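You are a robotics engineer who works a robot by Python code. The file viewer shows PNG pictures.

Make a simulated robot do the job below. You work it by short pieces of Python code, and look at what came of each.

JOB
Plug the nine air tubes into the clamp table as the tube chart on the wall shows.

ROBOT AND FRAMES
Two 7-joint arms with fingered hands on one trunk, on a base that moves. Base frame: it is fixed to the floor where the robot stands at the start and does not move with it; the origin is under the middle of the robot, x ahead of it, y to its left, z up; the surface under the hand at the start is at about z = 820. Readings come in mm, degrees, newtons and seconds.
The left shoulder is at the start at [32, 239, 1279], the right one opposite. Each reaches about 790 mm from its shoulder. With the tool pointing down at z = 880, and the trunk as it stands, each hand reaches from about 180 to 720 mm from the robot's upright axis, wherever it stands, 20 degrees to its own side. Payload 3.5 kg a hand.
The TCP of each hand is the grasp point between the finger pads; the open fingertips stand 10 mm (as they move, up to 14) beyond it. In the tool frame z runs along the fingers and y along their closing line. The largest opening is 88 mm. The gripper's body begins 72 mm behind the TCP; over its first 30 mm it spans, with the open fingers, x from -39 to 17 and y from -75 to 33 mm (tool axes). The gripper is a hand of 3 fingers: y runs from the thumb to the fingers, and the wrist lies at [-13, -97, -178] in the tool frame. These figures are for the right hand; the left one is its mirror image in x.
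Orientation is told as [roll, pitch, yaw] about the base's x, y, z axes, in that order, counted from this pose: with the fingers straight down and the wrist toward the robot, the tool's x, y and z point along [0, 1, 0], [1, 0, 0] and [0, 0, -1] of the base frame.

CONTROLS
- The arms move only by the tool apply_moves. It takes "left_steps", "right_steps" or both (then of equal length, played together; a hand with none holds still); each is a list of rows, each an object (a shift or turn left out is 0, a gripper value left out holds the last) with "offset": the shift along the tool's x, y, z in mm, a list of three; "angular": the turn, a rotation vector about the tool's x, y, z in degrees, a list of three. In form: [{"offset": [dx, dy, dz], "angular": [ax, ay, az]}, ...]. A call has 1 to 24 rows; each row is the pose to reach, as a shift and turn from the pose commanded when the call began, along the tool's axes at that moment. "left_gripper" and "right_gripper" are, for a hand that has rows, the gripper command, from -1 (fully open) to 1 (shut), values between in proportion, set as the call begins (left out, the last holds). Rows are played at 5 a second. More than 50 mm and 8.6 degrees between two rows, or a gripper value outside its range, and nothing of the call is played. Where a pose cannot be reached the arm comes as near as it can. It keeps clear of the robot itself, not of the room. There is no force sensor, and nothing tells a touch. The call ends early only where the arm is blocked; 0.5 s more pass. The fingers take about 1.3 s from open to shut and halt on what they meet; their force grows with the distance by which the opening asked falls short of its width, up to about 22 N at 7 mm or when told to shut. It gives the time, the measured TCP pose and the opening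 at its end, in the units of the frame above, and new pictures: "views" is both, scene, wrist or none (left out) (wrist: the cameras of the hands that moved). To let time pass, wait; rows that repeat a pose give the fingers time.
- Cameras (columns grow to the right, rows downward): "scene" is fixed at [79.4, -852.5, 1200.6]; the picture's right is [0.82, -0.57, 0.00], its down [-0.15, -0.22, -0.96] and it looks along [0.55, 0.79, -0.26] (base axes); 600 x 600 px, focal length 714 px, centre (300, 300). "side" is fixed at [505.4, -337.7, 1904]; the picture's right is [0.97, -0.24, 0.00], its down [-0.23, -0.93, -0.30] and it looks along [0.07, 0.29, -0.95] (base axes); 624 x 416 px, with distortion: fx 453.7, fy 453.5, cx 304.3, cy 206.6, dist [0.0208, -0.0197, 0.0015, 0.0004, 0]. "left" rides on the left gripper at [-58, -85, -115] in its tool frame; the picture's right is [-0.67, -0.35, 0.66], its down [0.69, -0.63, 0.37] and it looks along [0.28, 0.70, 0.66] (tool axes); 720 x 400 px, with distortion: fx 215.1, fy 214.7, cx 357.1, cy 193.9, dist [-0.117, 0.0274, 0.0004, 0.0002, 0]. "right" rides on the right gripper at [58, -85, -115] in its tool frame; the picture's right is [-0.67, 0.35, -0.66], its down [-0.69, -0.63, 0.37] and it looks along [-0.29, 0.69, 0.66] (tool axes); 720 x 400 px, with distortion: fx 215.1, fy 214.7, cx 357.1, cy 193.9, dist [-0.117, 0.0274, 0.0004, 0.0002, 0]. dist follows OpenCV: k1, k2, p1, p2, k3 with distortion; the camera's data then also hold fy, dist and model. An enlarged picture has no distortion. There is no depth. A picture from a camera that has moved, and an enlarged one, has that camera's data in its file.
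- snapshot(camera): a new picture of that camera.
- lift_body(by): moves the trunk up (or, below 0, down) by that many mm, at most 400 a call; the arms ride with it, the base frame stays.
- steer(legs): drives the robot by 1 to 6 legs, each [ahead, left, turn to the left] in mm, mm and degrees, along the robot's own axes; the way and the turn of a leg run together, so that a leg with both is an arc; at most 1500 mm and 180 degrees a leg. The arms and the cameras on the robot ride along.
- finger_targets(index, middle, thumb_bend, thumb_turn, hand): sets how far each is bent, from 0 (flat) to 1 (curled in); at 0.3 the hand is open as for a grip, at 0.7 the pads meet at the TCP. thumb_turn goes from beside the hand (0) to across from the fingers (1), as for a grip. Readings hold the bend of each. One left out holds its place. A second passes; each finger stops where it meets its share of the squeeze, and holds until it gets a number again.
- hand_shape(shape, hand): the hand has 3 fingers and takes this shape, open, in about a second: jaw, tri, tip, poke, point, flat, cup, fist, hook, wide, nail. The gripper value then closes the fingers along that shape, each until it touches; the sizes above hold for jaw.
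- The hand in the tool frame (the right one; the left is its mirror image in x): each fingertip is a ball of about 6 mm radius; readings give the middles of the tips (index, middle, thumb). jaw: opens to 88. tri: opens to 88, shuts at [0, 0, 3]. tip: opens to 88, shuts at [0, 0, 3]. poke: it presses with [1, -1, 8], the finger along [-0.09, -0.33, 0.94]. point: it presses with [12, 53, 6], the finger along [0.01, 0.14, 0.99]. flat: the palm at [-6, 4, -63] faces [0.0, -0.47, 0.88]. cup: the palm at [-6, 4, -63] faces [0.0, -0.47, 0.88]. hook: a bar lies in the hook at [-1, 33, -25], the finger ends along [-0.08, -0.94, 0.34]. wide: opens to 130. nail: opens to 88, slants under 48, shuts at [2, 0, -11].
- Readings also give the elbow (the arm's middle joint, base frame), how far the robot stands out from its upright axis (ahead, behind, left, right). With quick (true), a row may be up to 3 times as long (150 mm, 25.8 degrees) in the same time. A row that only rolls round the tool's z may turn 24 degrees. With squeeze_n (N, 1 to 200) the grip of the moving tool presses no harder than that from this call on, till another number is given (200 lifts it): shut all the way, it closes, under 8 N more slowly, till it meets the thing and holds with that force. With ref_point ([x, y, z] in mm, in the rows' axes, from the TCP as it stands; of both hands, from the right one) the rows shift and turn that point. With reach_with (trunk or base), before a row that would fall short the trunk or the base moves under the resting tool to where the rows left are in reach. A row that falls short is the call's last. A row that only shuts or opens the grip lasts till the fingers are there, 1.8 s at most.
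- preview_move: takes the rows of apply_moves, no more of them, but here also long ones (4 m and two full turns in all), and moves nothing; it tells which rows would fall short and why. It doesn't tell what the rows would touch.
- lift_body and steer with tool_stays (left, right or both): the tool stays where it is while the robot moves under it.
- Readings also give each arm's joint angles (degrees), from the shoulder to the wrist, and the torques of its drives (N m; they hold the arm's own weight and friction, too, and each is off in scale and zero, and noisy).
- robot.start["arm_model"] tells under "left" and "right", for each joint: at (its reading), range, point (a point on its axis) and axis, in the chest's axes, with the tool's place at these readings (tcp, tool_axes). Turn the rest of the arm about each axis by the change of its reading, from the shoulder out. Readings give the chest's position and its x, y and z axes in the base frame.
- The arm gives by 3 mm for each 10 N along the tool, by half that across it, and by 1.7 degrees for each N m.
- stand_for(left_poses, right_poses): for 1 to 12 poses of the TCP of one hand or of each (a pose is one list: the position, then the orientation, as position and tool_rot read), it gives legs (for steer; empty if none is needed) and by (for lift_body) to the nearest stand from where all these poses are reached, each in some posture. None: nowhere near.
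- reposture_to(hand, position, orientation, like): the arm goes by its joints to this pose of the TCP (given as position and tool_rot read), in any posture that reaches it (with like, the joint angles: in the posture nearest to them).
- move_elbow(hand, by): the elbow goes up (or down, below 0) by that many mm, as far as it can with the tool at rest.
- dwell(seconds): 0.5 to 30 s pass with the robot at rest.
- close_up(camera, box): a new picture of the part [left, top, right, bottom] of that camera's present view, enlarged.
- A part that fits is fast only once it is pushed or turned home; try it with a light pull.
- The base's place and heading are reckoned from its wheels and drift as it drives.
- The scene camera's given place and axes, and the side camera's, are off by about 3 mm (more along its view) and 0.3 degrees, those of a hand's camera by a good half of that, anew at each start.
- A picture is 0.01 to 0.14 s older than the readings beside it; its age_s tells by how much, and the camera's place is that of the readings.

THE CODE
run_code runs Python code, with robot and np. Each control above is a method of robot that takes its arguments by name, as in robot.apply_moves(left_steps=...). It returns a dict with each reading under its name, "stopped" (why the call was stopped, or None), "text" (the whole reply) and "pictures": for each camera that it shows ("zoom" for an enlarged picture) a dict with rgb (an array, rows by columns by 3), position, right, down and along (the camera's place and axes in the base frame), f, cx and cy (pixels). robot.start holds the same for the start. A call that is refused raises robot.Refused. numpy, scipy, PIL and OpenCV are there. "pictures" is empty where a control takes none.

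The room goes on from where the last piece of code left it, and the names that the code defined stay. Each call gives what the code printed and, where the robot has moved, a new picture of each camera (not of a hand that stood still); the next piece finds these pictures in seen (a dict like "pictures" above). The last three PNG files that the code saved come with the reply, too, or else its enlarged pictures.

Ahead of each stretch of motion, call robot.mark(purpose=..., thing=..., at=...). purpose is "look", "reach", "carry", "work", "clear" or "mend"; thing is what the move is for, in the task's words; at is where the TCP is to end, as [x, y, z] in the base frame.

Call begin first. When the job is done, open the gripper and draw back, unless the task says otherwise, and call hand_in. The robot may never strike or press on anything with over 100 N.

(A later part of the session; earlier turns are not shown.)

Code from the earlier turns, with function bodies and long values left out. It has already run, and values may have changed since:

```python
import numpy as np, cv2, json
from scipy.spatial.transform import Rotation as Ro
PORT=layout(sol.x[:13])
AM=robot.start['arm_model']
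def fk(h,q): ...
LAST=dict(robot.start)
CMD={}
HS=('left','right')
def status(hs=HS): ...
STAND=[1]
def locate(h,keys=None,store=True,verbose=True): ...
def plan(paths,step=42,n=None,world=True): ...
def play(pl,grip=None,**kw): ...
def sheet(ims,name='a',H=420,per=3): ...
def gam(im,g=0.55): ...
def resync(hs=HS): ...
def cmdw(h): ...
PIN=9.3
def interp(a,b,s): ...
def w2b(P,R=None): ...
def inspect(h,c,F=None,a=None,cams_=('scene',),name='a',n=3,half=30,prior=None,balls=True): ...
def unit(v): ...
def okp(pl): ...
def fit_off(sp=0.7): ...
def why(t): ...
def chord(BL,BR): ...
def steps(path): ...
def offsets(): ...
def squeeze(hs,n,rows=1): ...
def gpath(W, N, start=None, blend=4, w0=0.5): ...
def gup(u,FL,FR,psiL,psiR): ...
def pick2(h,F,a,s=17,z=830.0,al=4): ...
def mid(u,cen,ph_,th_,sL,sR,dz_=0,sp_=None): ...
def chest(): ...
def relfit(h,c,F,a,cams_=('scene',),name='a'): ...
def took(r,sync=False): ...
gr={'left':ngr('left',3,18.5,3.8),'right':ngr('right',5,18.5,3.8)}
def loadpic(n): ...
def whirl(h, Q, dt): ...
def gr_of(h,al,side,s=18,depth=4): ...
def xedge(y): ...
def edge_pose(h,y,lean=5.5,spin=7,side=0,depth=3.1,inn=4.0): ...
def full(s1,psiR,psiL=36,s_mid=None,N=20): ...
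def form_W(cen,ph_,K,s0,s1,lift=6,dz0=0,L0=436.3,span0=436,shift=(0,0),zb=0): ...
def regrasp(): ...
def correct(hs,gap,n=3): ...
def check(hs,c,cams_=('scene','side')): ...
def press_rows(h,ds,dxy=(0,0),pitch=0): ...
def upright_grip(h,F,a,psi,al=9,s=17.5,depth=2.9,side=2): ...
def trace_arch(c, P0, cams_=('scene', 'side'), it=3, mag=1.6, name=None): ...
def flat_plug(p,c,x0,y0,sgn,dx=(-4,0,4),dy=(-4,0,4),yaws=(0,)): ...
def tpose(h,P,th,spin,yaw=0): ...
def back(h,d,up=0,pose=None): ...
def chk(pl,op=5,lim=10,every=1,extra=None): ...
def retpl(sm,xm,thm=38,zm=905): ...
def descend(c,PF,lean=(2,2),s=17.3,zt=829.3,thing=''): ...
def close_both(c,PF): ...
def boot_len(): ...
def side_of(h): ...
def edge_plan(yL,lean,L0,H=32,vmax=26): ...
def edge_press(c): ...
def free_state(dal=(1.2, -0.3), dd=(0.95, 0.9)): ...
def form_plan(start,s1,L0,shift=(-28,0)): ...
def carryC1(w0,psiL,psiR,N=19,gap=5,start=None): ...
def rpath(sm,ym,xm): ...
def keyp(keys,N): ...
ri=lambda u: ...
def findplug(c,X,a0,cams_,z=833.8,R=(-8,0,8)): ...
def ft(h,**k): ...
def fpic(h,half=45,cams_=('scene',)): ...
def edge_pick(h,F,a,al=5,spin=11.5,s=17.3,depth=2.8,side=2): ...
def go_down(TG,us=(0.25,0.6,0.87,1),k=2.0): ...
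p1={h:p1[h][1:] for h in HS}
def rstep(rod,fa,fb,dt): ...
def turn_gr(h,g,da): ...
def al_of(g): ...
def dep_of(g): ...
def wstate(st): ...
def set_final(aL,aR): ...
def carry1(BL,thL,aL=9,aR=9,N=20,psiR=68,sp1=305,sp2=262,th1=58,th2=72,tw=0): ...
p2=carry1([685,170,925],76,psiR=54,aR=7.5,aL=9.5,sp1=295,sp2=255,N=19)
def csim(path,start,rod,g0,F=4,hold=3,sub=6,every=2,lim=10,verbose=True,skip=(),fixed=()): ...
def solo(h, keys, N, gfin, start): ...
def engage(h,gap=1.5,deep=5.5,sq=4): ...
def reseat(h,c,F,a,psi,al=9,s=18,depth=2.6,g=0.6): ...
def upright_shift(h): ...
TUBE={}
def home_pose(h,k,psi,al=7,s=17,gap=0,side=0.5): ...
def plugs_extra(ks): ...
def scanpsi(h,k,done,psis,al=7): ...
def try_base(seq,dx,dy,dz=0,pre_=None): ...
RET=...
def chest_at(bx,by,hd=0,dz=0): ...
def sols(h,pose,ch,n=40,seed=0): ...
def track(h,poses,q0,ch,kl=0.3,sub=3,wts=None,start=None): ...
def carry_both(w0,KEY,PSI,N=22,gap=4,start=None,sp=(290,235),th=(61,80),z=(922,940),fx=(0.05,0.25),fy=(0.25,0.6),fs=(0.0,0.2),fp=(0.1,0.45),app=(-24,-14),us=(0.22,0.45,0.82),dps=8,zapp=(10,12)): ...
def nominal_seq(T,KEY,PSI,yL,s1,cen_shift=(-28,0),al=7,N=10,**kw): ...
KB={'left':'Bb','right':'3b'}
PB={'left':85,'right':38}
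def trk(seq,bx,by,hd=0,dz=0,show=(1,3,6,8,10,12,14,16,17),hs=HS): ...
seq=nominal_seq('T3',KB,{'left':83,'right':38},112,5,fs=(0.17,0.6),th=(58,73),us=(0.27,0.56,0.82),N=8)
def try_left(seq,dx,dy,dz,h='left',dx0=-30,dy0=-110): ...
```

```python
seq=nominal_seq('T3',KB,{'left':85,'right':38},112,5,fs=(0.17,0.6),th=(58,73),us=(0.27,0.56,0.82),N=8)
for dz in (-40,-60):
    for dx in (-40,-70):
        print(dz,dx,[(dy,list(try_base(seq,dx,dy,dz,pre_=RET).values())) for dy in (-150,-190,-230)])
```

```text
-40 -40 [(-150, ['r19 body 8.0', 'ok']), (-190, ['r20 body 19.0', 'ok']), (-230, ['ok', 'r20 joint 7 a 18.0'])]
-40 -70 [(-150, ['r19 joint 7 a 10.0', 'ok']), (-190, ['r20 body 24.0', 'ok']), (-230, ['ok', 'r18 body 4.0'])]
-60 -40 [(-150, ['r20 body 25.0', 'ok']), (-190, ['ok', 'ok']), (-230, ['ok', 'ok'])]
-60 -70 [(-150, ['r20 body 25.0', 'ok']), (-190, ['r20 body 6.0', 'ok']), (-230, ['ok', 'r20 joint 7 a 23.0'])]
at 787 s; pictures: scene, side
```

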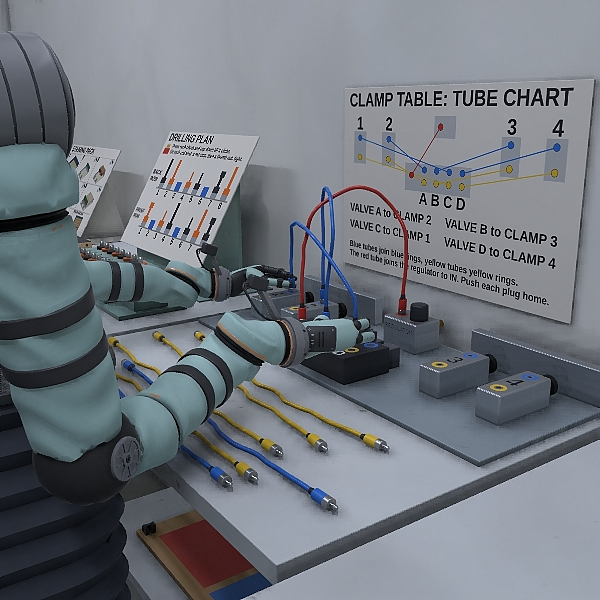

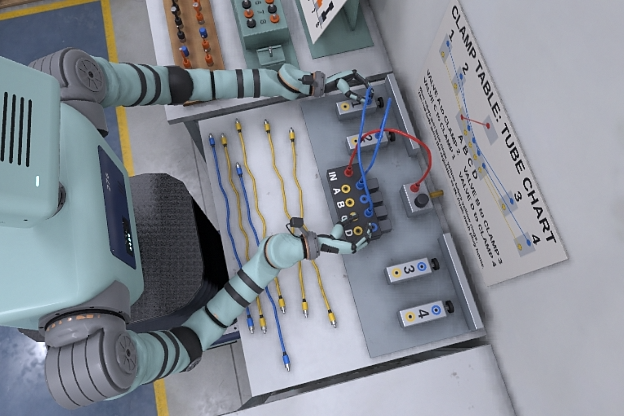

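```python
def arm_clear(h,q,ch):
    p,r,pts,axs=fk(h,np.array(q,float));Pts=(ch[1]@pts.T).T+ch[0];e,w=Pts[3],Pts[5];u=np.linspace(0,1,30)[:,None];C=e+(w-e)*u;rad=52-14*np.minimum(1,u[:,0]*2.5)
    qq=np.c_[367-C[:,0],C[:,2]-826];d=np.linalg.norm(np.maximum(qq,0),axis=1)-rad;return round(float(d.min())),e.round(),w.round()
for dz in (-60,-75):
  ch=chest_at(120,-250,0,dz)
  for h in HS:
    o0=track(h,RET[h],LAST[h+'_joint angles'],chest(),kl=0.05);o_=track(h,seq[h],o0[-1][0],ch,kl=0.05)
    for i in (1,3,len(o_)-2,len(o_)-1): print(dz,h,i,o_[i][0].round(),round(o_[i][1],1),arm_clear(h,o_[i][0],ch))
print(arm_clear('right',LAST['right_joint angles'],chest()),LAST['right_elbow'])
print([k for k in LAST])
```

```text
-60 left 1 [  95.   99. -142.  136.   13.  -47.  119.] 0.0 (144, array([ 242.,  272., 1231.]), array([ 350.,  127., 1007.]))
-60 left 3 [  88.   76. -120.  106.   20.  -42.  118.] 0.0 (128, array([ 355.,  225., 1199.]), array([516., 107., 992.]))
-60 left 14 [ 20.  -6.  -7.  89. -58. -57. 166.] 0.0 (13, array([260., -51., 863.]), array([ 536., -118.,  906.]))
-60 left 15 [ 19.  -6.  -7.  85. -63. -56. 172.] 0.0 (5, array([257., -51., 862.]), array([ 536., -118.,  882.]))
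-60 right 1 [  75.   44.  -98.  136.   62. -112.  151.] 0.0 (144, array([ 441., -616., 1096.]), array([ 360., -355., 1007.]))
-60 right 3 [ 77.  43. -92. 106.  49. -87. 123.] 0.0 (128, array([ 448., -608., 1107.]), array([ 514., -353.,  992.]))
-60 right 14 [ 44.   1. -24.  58. -46. -21. 161.] 0.0 (42, array([ 371., -454.,  928.]), array([ 619., -310.,  906.]))
-60 right 15 [ 43.  -3. -17.  52. -66. -15. 169.] 0.0 (18, array([ 364., -435.,  925.]), array([ 619., -310.,  882.]))
-75 left 1 [ 100.  103. -143.  137.   18.  -46.  113.] 0.0 (144, array([ 225.,  274., 1221.]), array([ 350.,  127., 1007.]))
-75 left 3 [  90.   78. -120.  107.   23.  -42.  115.] 0.0 (128, array([ 350.,  228., 1193.]), array([516., 107., 992.]))
-75 left 14 [ 20.  -5.  -7.  92. -55. -59. 164.] 0.0 (4, array([263., -50., 849.]), array([ 536., -118.,  906.]))
-75 left 15 [ 20.  -5.  -7.  88. -59. -57. 169.] 0.0 (-4, array([259., -50., 848.]), array([ 536., -118.,  882.]))
-75 right 1 [  78.   45.  -98.  138.   65. -112.  152.] 0.0 (144, array([ 445., -615., 1096.]), array([ 360., -355., 1007.]))
-75 right 3 [ 79.  45. -92. 107.  51. -88. 122.] 0.0 (128, array([ 448., -610., 1102.]), array([ 514., -353.,  992.]))
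-75 right 14 [ 45.   4. -28.  61. -38. -25. 160.] 0.0 (39, array([ 377., -465.,  917.]), array([ 619., -310.,  906.]))
-75 right 15 [ 44.  -0. -23.  56. -52. -19. 164.] 0.0 (18, array([ 369., -449.,  912.]), array([ 619., -310.,  882.]))
(49, array([ 249., -273.,  908.]), array([ 494., -123.,  918.])) [247.2, -272.1, 908.1]
['stopped', 'text', 'time_s', 'left_position', 'left_tool_rot', 'left_opening', 'left_shape', 'left_bend', 'left_fingertips', 'left_joint angles', 'left_joint torques', 'left_elbow', 'right_position', 'right_tool_rot', 'right_opening', 'right_shape', 'right_bend', 'right_fingertips', 'right_joint angles', 'right_joint torques', 'right_elbow', 'trunk travel left (down, up)', 'robot x, y, heading', 'stands out', 'chest position', 'chest axes', 'pictures', 'arm_model', "left joints allow a turn about the tool's z of", "right joints allow a turn about the tool's z of", 'taken']
at 787 s; pictures: none, as the robot has not moved
```

```python
def retreat_plan(wps,rel=(),step=44):
    # rel: hands that first let go (three rows for the fingers to open)
    C0=dict(CMD);first={}
    for h in wps:
        P,R=cmdw(h)
        if h in rel: r0=(P-[0,0,2.5],R);first[h]=[w2b(*r0),w2b(*back(h,1,1,r0)),w2b(*back(h,8,4,r0))]
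        else: first[h]=[w2b(*back(h,d,d*0.5)) for d in (1,4,9)] if rel else []
        if first[h]: CMD[h]=first[h][-1]
    pl=plan(wps,step=step);CMD.update(C0);return {h:first[h]+pl[h] for h in wps}
RET={'left':[back('left',34,14),tpose('left',[735,190,935],68,16),tpose('left',[650,205,935],42,-12),tpose('left',[585,218,928],12,-5),tpose('left',[560,222,925],0,0)],
     'right':[back('right',22,14),tpose('right',[630,-115,930],70,28),tpose('right',[585,-135,932],40,-8),tpose('right',[540,-142,928],12,-5),tpose('right',[520,-142,925],0,0)]}
pl=retreat_plan(RET,rel=('left',));print(len(pl['left']),steps({h:[CMD[h]]+pl[h] for h in HS}),okp(pl));chk(pl,op=4,lim=7)
```

```text
20 {'left': (np.float64(27.9), np.float64(7.2)), 'right': (np.float64(19.4), np.float64(7.6))} (True, 'every row is in reach')
  left [(0, (1.3, 'thumb', 'plug 1b')), (1, (1.4, 'thumb', 'plug 1b')), (2, (3.7, 'thumb', 'plug 1b'))]
  right []
at 787 s; pictures: scene, side
```

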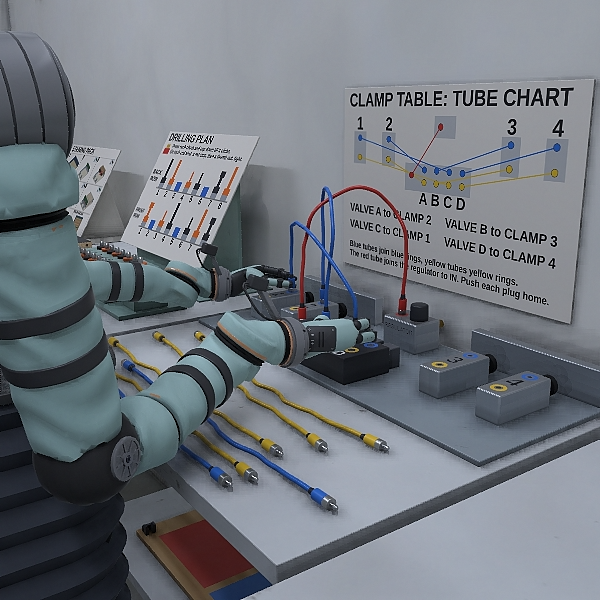

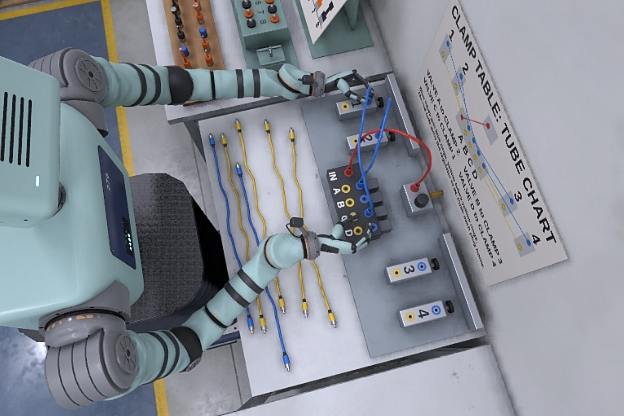

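```python
robot.mark(purpose='clear',thing='blue tube C-1',at=[560.,222.,925.])
play(pl,grip={'left':0.57})
status()
robot.mark(purpose='reach',thing='blue tube B-3',at=[480.,-354.,870.])
took(robot.steer(legs=[[-40,-212,0]]));resync();print(LAST['stopped'],LAST['robot x, y, heading'])
if not LAST['stopped']:
    took(robot.lift_body(by=-55));resync()
status();print(LAST['chest axes'])
```

```text
t 792.1 stopped None base [159.7, -41.2, -0.0] chest [157.2, -42.8, 1208.0]
  left [558.9, 222.3, 925.6] [-0.2, 0.1, 0.2] open 18.1 q [108.3, 75.0, -138.0, 135.0, 34.6, -56.5, 132.1] elbow [393.7, 413.9, 1324.1] cmd [558.61 222.54 925.5 ] [0.   0.   0.11]
  right [520.3, -138.5, 924.9] [-0.4, -0.2, 0.3] open 19.1 q [73.9, 49.0, -88.9, 137.5, 67.1, -111.4, 144.8] elbow [471.7, -428.4, 1166.6] cmd [ 519.32 -141.53  925.5 ] [-0.    0.    0.11]
stopped in leg 1: the robot was blocked (the scanner: something stands in the base's way); the commanded pose is now the measured one [129.6, -209.1, 0.0]
t 798.0 stopped stopped in leg 1: the robot was blocked (the scanner: something stands in the base's way); the commanded pose is now the measured one base [129.6, -209.1, 0.0] chest [126.2, -204.3, 1208.3]
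  left [528.1, 59.5, 926.5] [-0.3, 0.1, 0.2] open 18.1 q [108.2, 75.1, -138.0, 135.1, 34.5, -56.5, 132.1] elbow [365.9, 249.1, 1323.7] cmd [528.1  59.5 926.5] [-0.3  0.1  0.2]
  right [489.4, -302.8, 925.7] [-0.3, 0.0, 0.3] open 19.1 q [73.9, 49.0, -88.9, 137.5, 67.0, -111.3, 144.8] elbow [440.9, -591.1, 1168.2] cmd [ 489.4 -302.8  925.7] [-0.3  0.   0.3]
[[0.9967, 0.0017, -0.0806], [-0.0018, 1.0, -0.0005], [0.0806, 0.0007, 0.9967]]
at 798 s; pictures: scene, right, left, side
```

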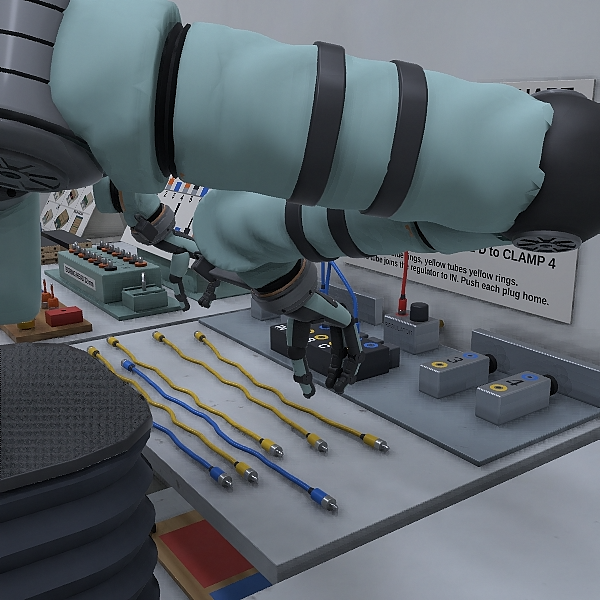

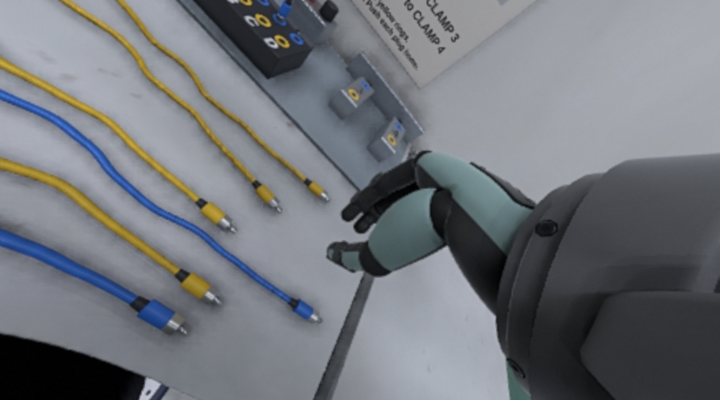

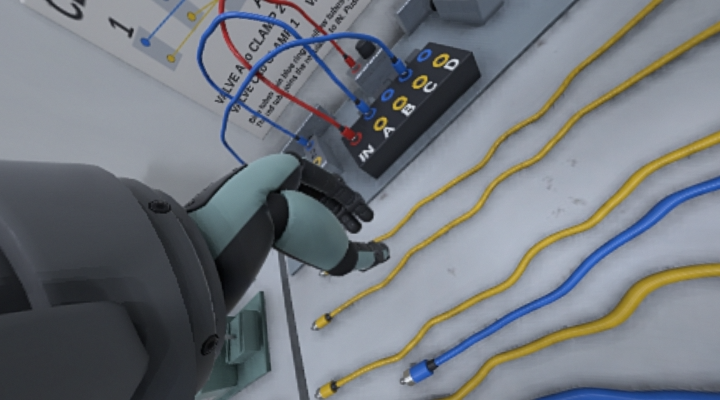

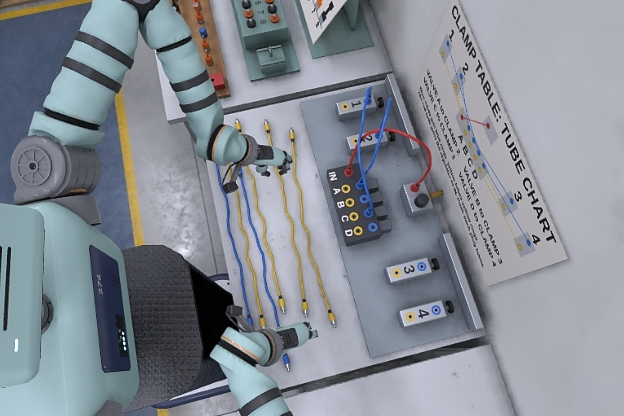

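```python
print(LAST['text'][:600]);print(LAST['stands out'])
a_=robot.close_up(camera='side',box=[90,220,330,415])['pictures']['zoom']['rgb']
b_=robot.close_up(camera='scene',box=[60,400,360,599])['pictures']['zoom']['rgb']
c_=robot.close_up(camera='right',box=[0,250,400,399])['pictures']['zoom']['rgb']
sheet([gam(a_,0.6),gam(b_,0.6),gam(c_,0.6)],'a',H=520,per=2)
```

```text
time_s: 798.0
left_position: [528.1, 59.5, 926.5]
left_tool_rot: [-0.3, 0.1, 0.2]
left_opening: 18.1
left_shape: jaw
left_bend: [0.62, 0.62, 0.62, 1.0]
left_fingertips: [[-5.5, 15.5, 3.2], [9.5, 14.7, 3.2], [0.2, -16.3, 3.9]]
left_joint angles: [108.2, 75.1, -138.0, 135.1, 34.5, -56.5, 132.1]
left_joint torques: [9.39, 1.35, 3.93, -0.47, -0.28, -0.22, 0.04]
left_elbow: [365.9, 249.1, 1323.7]
right_position: [489.4, -302.8, 925.7]
right_tool_rot: [-0.3, 0.0, 0.3]
right_opening: 19.1
right_shape: jaw
right_bend: [0.61, 0.61, 0.61, 1.0]
right_fingertips: [[4.5, 14.6, 4.1], [-9.6, 15.0, 3.6], [0.1
[446.0, 258.0, 534.0, 454.0]
at 798 s; pictures: a.png
```

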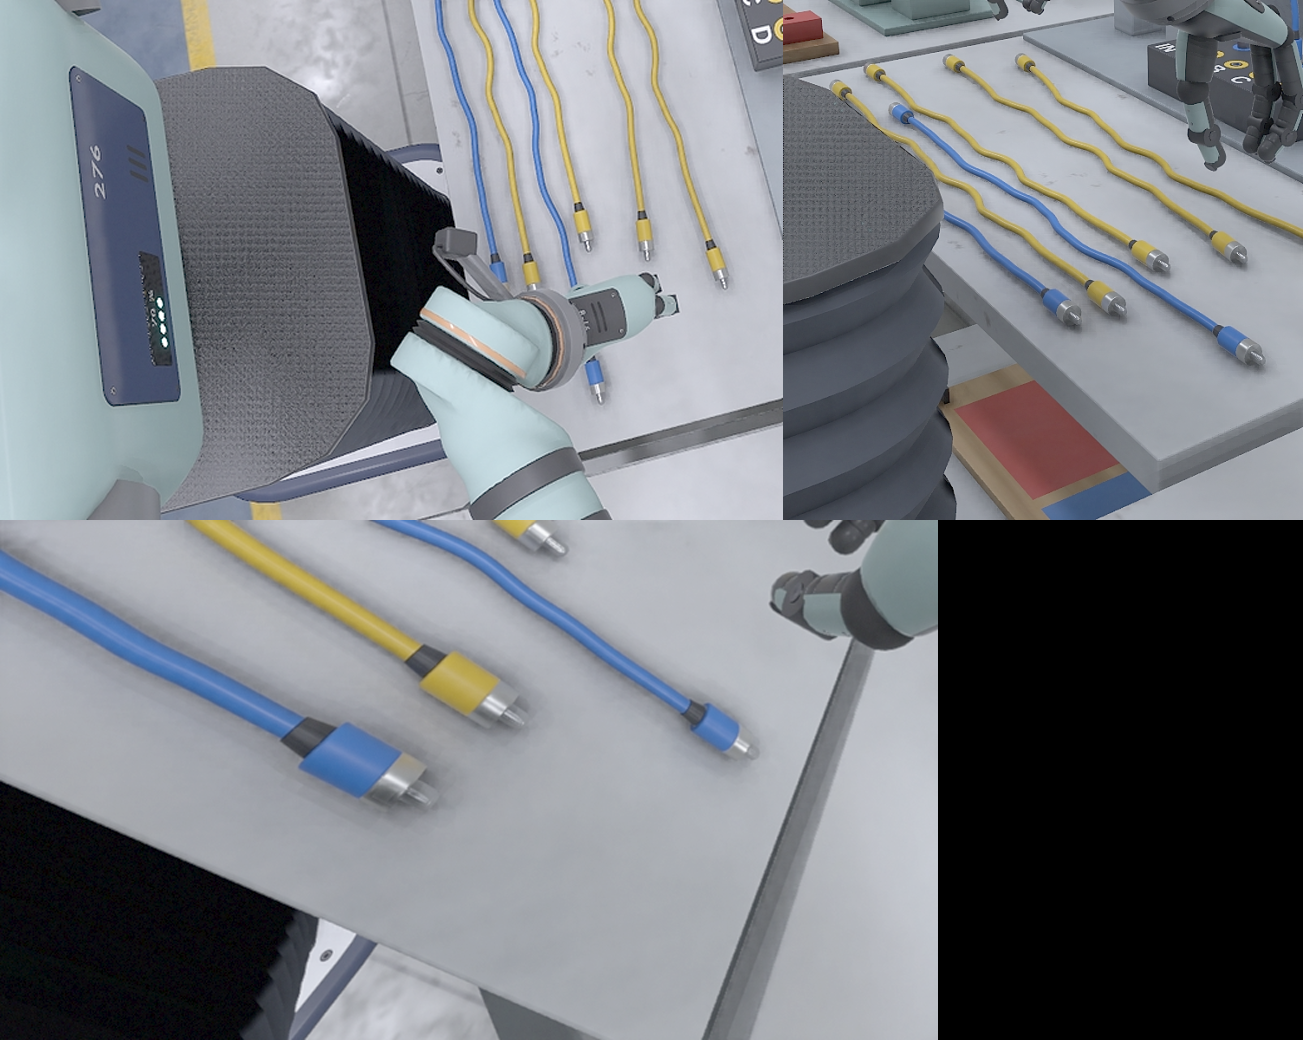

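```python
STAND[0]+=1
for h in HS: locate(h,verbose=False)
OFF=fit_off()
NONE={h:[] for h in HS}
for psi,al in ((78,7),(82,7),(82,11),(86,11)):
    seq=nominal_seq('T3',KB,{'left':psi,'right':36},112,5,fs=(0.17,0.6),th=(58,73),us=(0.27,0.56,0.82),N=10,al=al)
    print(psi,al,[(dz,list(try_base(seq,0,0,dz,pre_=NONE).values())) for dz in (-45,-60,-75)])
```

```text
OFF [ 1.75 -0.09 -0.07] 2 [ 0.5  0.5  0.4 -0.5 -0.5  0.5]
78 7 [(-45, ['ok', 'ok']), (-60, ['r14 body 6.0', 'ok']), (-75, ['r1 joint 3,  24.0', 'ok'])]
82 7 [(-45, ['r18 body 14.0', 'ok']), (-60, ['r14 body 15.0', 'ok']), (-75, ['r1 joint 3,  24.0', 'ok'])]
82 11 [(-45, ['ok', 'ok']), (-60, ['r15 body 6.0', 'ok']), (-75, ['r1 joint 3,  24.0', 'ok'])]
86 11 [(-45, ['r18 body 9.0', 'ok']), (-60, ['r15 body 18.0', 'ok']), (-75, ['r1 joint 3,  24.0', 'ok'])]
at 798 s; pictures: scene, side, 5556_zoom.png, 5557_zoom.png, 5558_zoom.png
```

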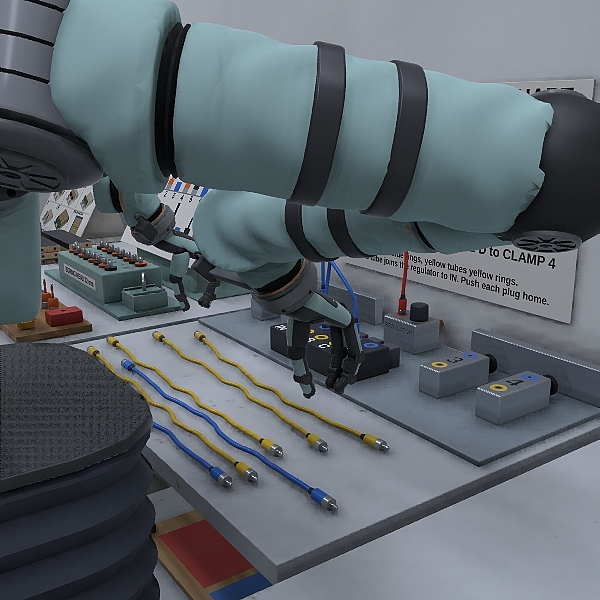

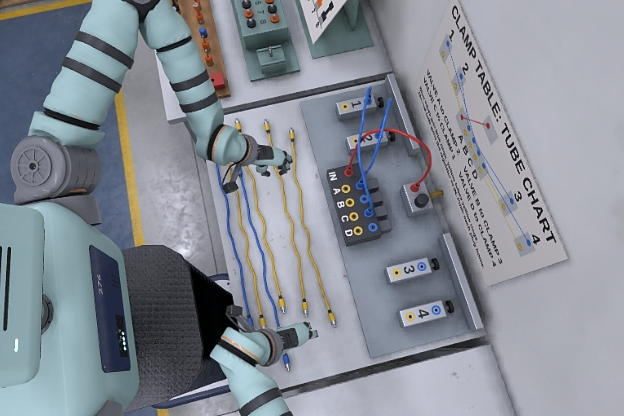

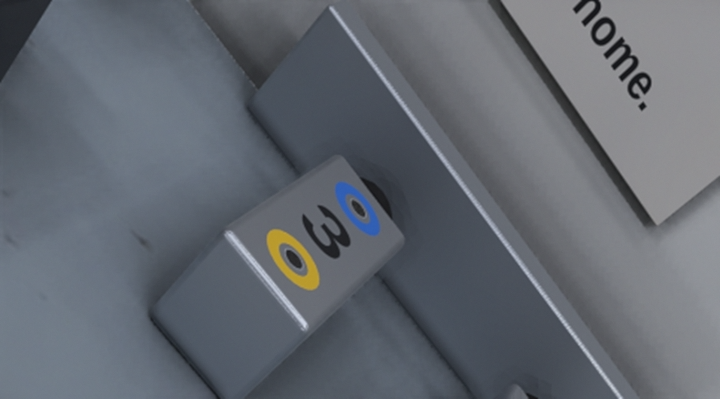

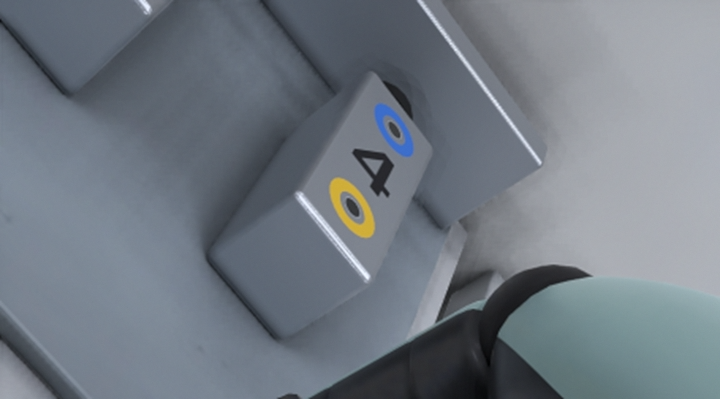

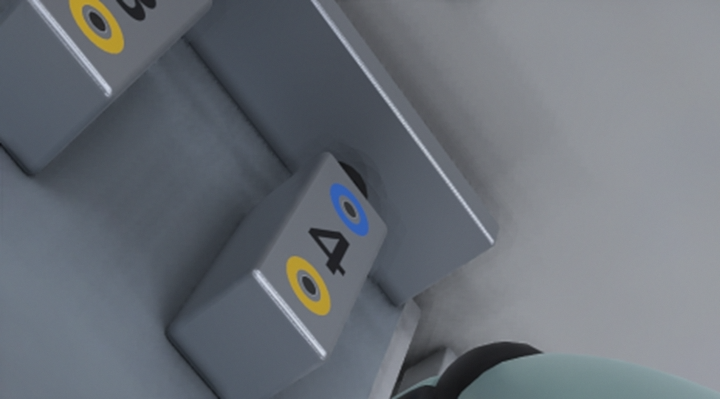

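```python
def trk1(h,seq,dz,show=None,kl=0.05):
    b=LAST['robot x, y, heading'];ch=chest_at(b[0],b[1],b[2],dz);o_=track(h,[w2b(*p) for p in seq[h]],LAST[h+'_joint angles'],ch,kl=kl)
    return ' '.join(str(o_[i][0][[2,4,5,6]].round().astype(int).tolist()) for i in (show or (3,6,9,11,13,len(o_)-1)))+' el '+str((o_[-1][2]-[b[0],b[1],0]).round())
for s1,fs,th,us in ((5,(0.17,0.6),(58,73),(0.27,0.56,0.82)),(-12,(0,0.2),(61,80),(0.22,0.45,0.82)),(-25,(0,0.1),(63,84),(0.22,0.42,0.82)),(15,(0.25,0.7),(55,70),(0.27,0.56,0.82))):
    seq=nominal_seq('T3',KB,{'left':84,'right':36},112,s1,fs=fs,th=th,us=us,N=12,al=8)
    print(s1,[(dz,try_base(seq,0,0,dz,pre_=NONE)['left']) for dz in (0,-25,-45,-55)]);print('    ',trk1('left',seq,-45))
```

```text
5 [(0, 'r18 joint 7 a 9.0'), (-25, 'r19 body 5.0'), (-45, 'r20 body 20.0'), (-55, 'r20 body 11.0')]
     [-118, 23, -52, 124] [-82, -6, -2, 138] [-61, -2, -16, 145] [-42, -7, -40, 155] [-34, -17, -64, 159] [-13, -64, -62, 172] el [134. 193. 879.]
-12 [(0, 'ok'), (-25, 'ok'), (-45, 'ok'), (-55, 'ok')]
     [-118, 23, -52, 124] [-125, 13, 25, 119] [-113, 20, 28, 117] [-61, 64, 10, 79] [-3, 25, -36, 83] [2, -84, -45, 172] el [119. 133. 892.]
-25 [(0, 'ok'), (-25, 'ok'), (-45, 'ok'), (-55, 'ok')]
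     [-118, 23, -52, 124] [-143, 12, 47, 115] [-129, 14, 53, 115] [-107, 40, 46, 97] [-86, 119, 54, 12] [-76, 113, 118, -27] el [276. 331. 988.]
15 [(0, 'r18 joint 7 a 8.0'), (-25, 'r19 body 4.0'), (-45, 'r20 body 20.0'), (-55, 'r20 body 11.0')]
     [-118, 23, -52, 124] [-72, -22, -17, 158] [-62, -12, -38, 161] [-52, -11, -64, 167] [-43, -17, -81, 170] [-14, -64, -62, 172] el [134. 194. 879.]
at 798 s; pictures: scene, side
```

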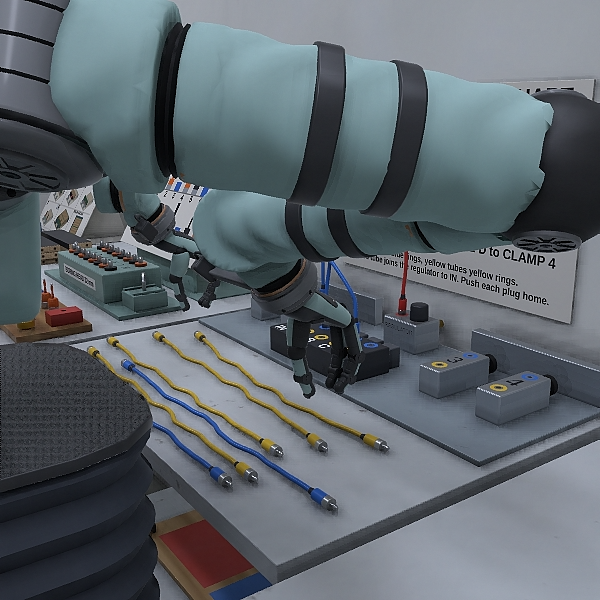

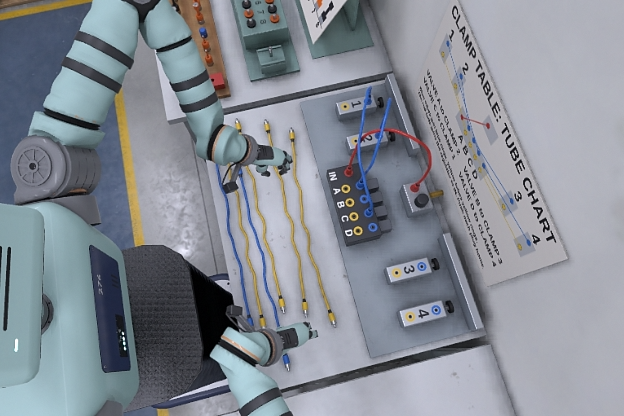

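```python
seq=nominal_seq('T3',KB,{'left':85,'right':37},112,-20,fs=(0,0.13),th=(62,83),us=(0.22,0.43,0.82),N=14,al=8)
print(try_base(seq,0,0,0,pre_=NONE));print(trk1('left',seq,0));print(trk1('right',seq,0))
T='T3';PF={h:TUBE[T][h] for h in HS}
HV={h:pick2(h,*PF[h],s=17.3,z=850,al=2) for h in HS}
pl=plan({'left':[(np.array([470,110,880.]),HV['left'][1]),HV['left']],'right':[HV['right']]},step=36);print(okp(pl)[0],len(pl['left']))
robot.mark(purpose='reach',thing='blue tube B-3',at=[float(v) for v in HV['right'][0]])
play(pl)
for h,nm in zip(HS,'ab'): F,a,d=relfit(h,'b',*PF[h],cams_=('scene',),name=nm);PF[h]=(F,a)
```

```text
{'left': 'ok', 'right': 'ok'}
[-116, 17, -52, 128] [-123, 2, 37, 122] [-114, 7, 41, 120] [-96, 24, 40, 107] [-54, 66, 14, 68] [32, 29, 27, 2] el [143. 132. 945.]
[-92, 36, -80, 121] [-135, 58, 18, 95] [-131, 50, 31, 99] [-123, 43, 50, 99] [-115, 47, 52, 98] [-78, 111, 41, 29] el [ 295. -253. 1036.]
True 5
  left score 61/72 s17.5 in tool [-1.7 -0.4 24.1] a [-1.   -0.   -0.04] tcp [447.04 124.29 849.5 ]
  right score 56/64 s17.5 in tool [ 2.3  1.5 23.1] a [ 1.    0.02 -0.02] tcp [ 455.14 -348.17  848.98]
at 799 s; pictures: scene, right, left, side, a.png, b.png
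```

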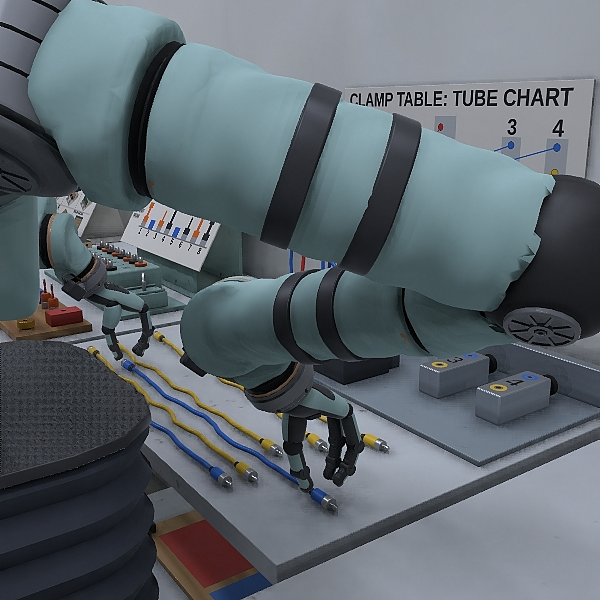

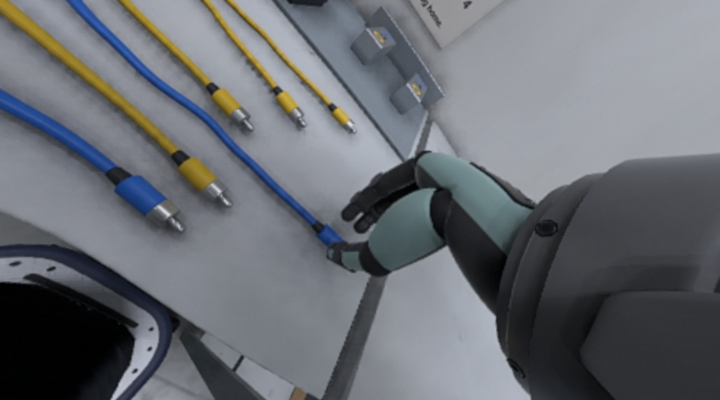

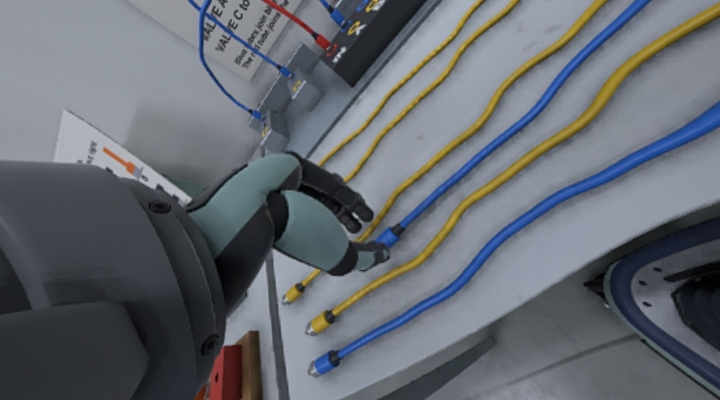

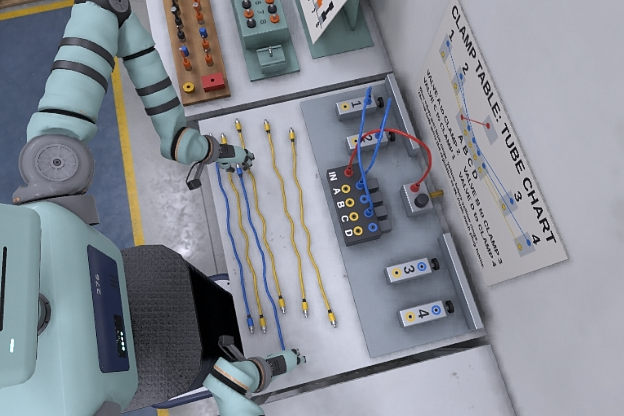

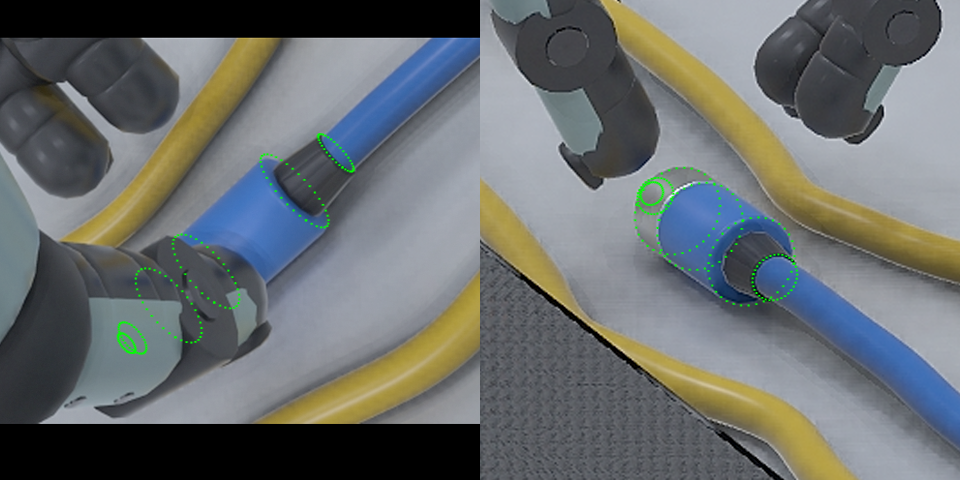

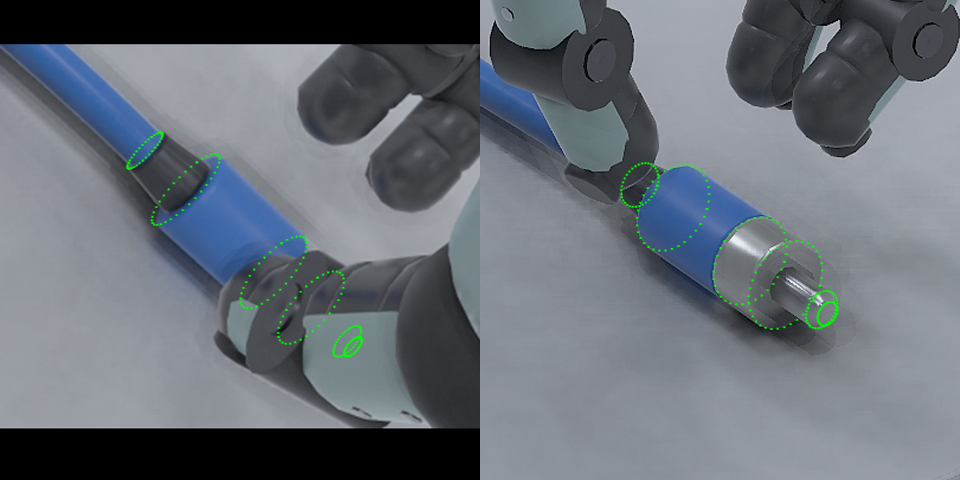

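```python
def pick_both(c,PF,dx=(0,0),zt=829.3,lean=(2,2),sq=5):
    TG={}
    for h,x,l in zip(HS,dx,lean):
        F,a=PF[h];Pg,Rg=pick2(h,F,unit(a*[1,1,0]),s=17.3,z=zt,al=l);TG[h]=(Pg+[x,0,0],Rg)
    rows={};o=offsets()
    for h,(Pg,Rg) in TG.items():
        ox=np.r_[np.clip(o[h][0][:2],-2.5,2.5)*0.7,0];P0,R0_=cmdw(h);Pg=Pg+ox;H=P0[2]-Pg[2]
        rows[h]=[w2b(np.r_[P0[:2]+(Pg-P0)[:2]*min(1,u*2),Pg[2]+H*(1-u)],interp((P0,R0_),(P0,Rg),min(1,u*2))[1]) for u in (0.25,0.6,0.87,1)]
    play(rows);ok=True
    for h,nm in zip(HS,'ab'):
        F,a,d=relfit(h,c,*PF[h],name=nm);PF[h]=(F,a);ok&=abs(d[0])<1.7 and abs(d[1])<3.2 and d[2]<5.2
    if ok:
        squeeze(HS,sq)
        for h,nm in zip(HS,'ab'): PF[h]=inspect(h,c,*PF[h],name=nm)
    return ok
print(pick_both('b',PF,dx=(-0.8,0)),LAST['time_s'])
```

```text
left score 56/64 s17.5 in tool [-0.2 -1.5  5.4] a [-1.    0.   -0.04] tcp [447.72 122.49 831.17]
  right score 52/61 s17.5 in tool [-0.3 -0.7  4. ] a [ 1.   -0.   -0.02] tcp [ 457.97 -345.5   829.37]
False 800.7
at 801 s; pictures: scene, right, left, side, a.png, b.png
```

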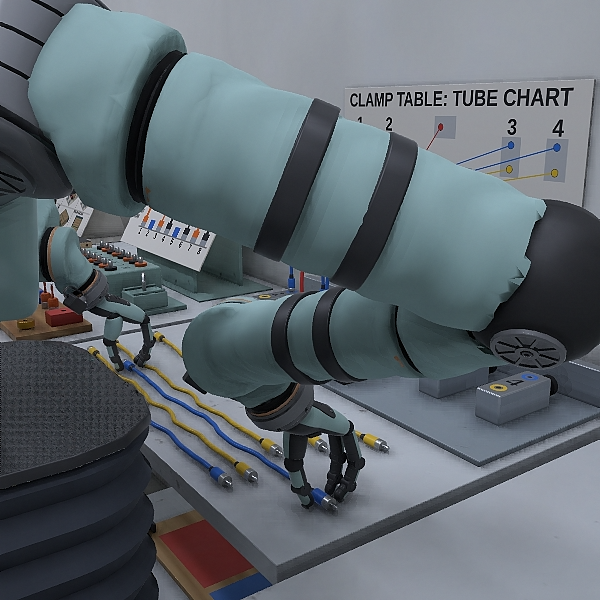

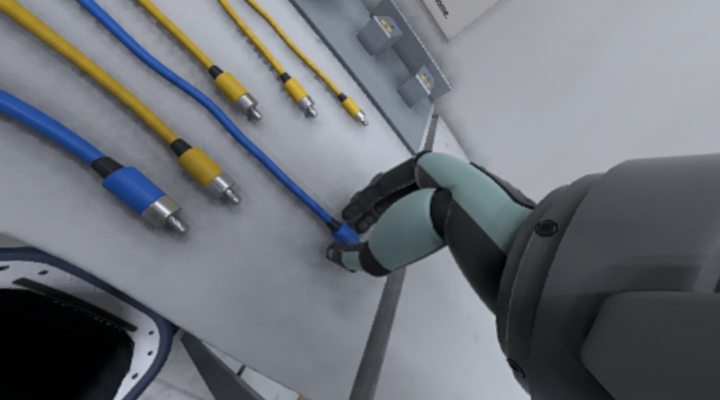

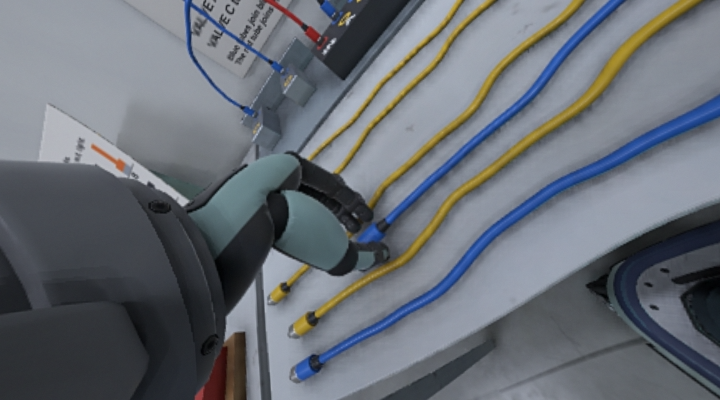

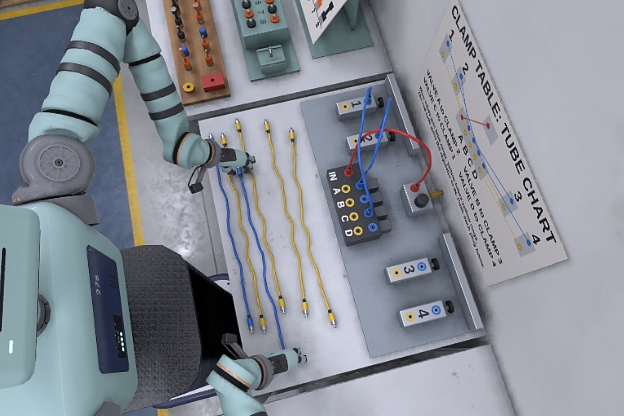

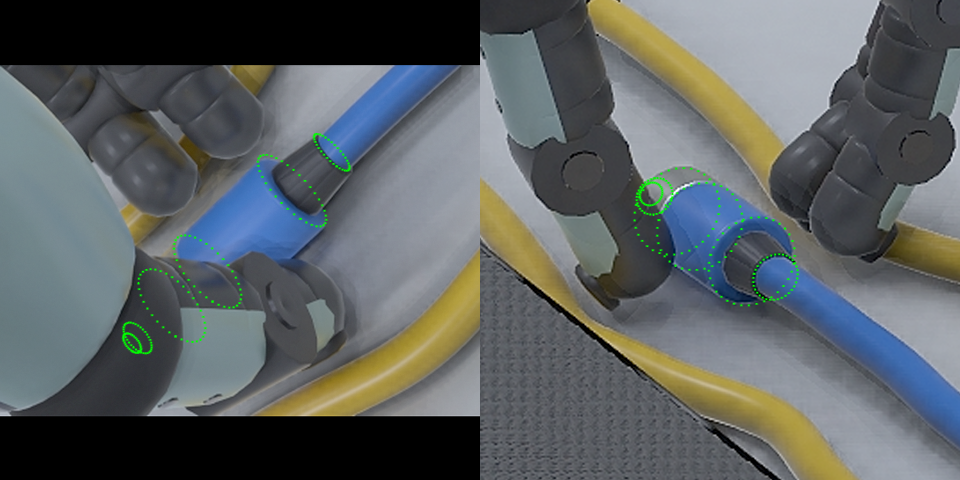

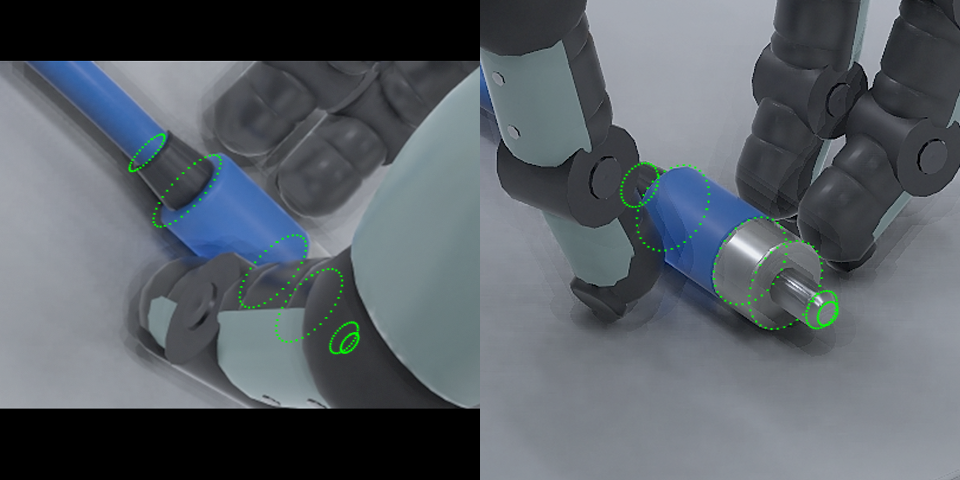

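```python
P,R=cmdw('left')
play({'left':[w2b(P+[-1.5,0,-0.2],R)]*2},grip={'left':0.62})
print(LAST['left_position'],LAST['left_fingertips'])
squeeze(HS,5)
for h,nm in zip(HS,'ab'): PF[h]=inspect(h,'b',*PF[h],name=nm)
```

```text
[445.3, 121.6, 832.1] [[-5.2, 14.5, 2.4], [9.5, 14.7, 3.2], [0.2, -16.3, 3.9]]
 squeeze 5 left open 8.7 tips [[-4.6, 11.2, 3.5], [9.7, 13.9, 3.3], [-0.1, -8.8, 2.6]] pos [445.1, 121.7, 832.0] [('left_bend', [0.65, 0.63, 0.68, 1.0])] time_s: 802.7
 squeeze 5 right open 9.8 tips [[4.7, 8.8, 2.8], [-9.8, 8.6, 3.4], [-0.1, -14.1, 2.3]] pos [456.9, -345.8, 830.3] [('right_bend', [0.68, 0.68, 0.64, 1.0])] time_s: 802.7
  pnp left 1 d [ 0.16  0.63  0.33 -0.01 -0.02  0.03] rms 0.13
  left score 49/53 {'left': 27, 'scene': 26} off [ 0.04 -0.02 -0.01 -0.  ] sd [0.34 0.69 0.35 0.15 0.15]
    F [450.32 140.75 825.32] a [-0.07 -1.    0.01] | s at TCP 17.9 yz [1.85 6.45] alpha 2.7 side -4.7
  pnp right 0 d [0. 0. 0. 0. 0. 0.] rms None
  right score 48/52 {'right': 29, 'scene': 23} off [ 0.41 -0.35 -0.04  0.04] sd [0.36 0.45 0.36 0.21 0.23]
    F [ 455.22 -363.59  825.85] a [ 0.06  1.   -0.02] | s at TCP 17.9 yz [-1.75  3.89] alpha 0.7 side 3.6
at 803 s; pictures: scene, right, left, side, a.png, b.png
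```

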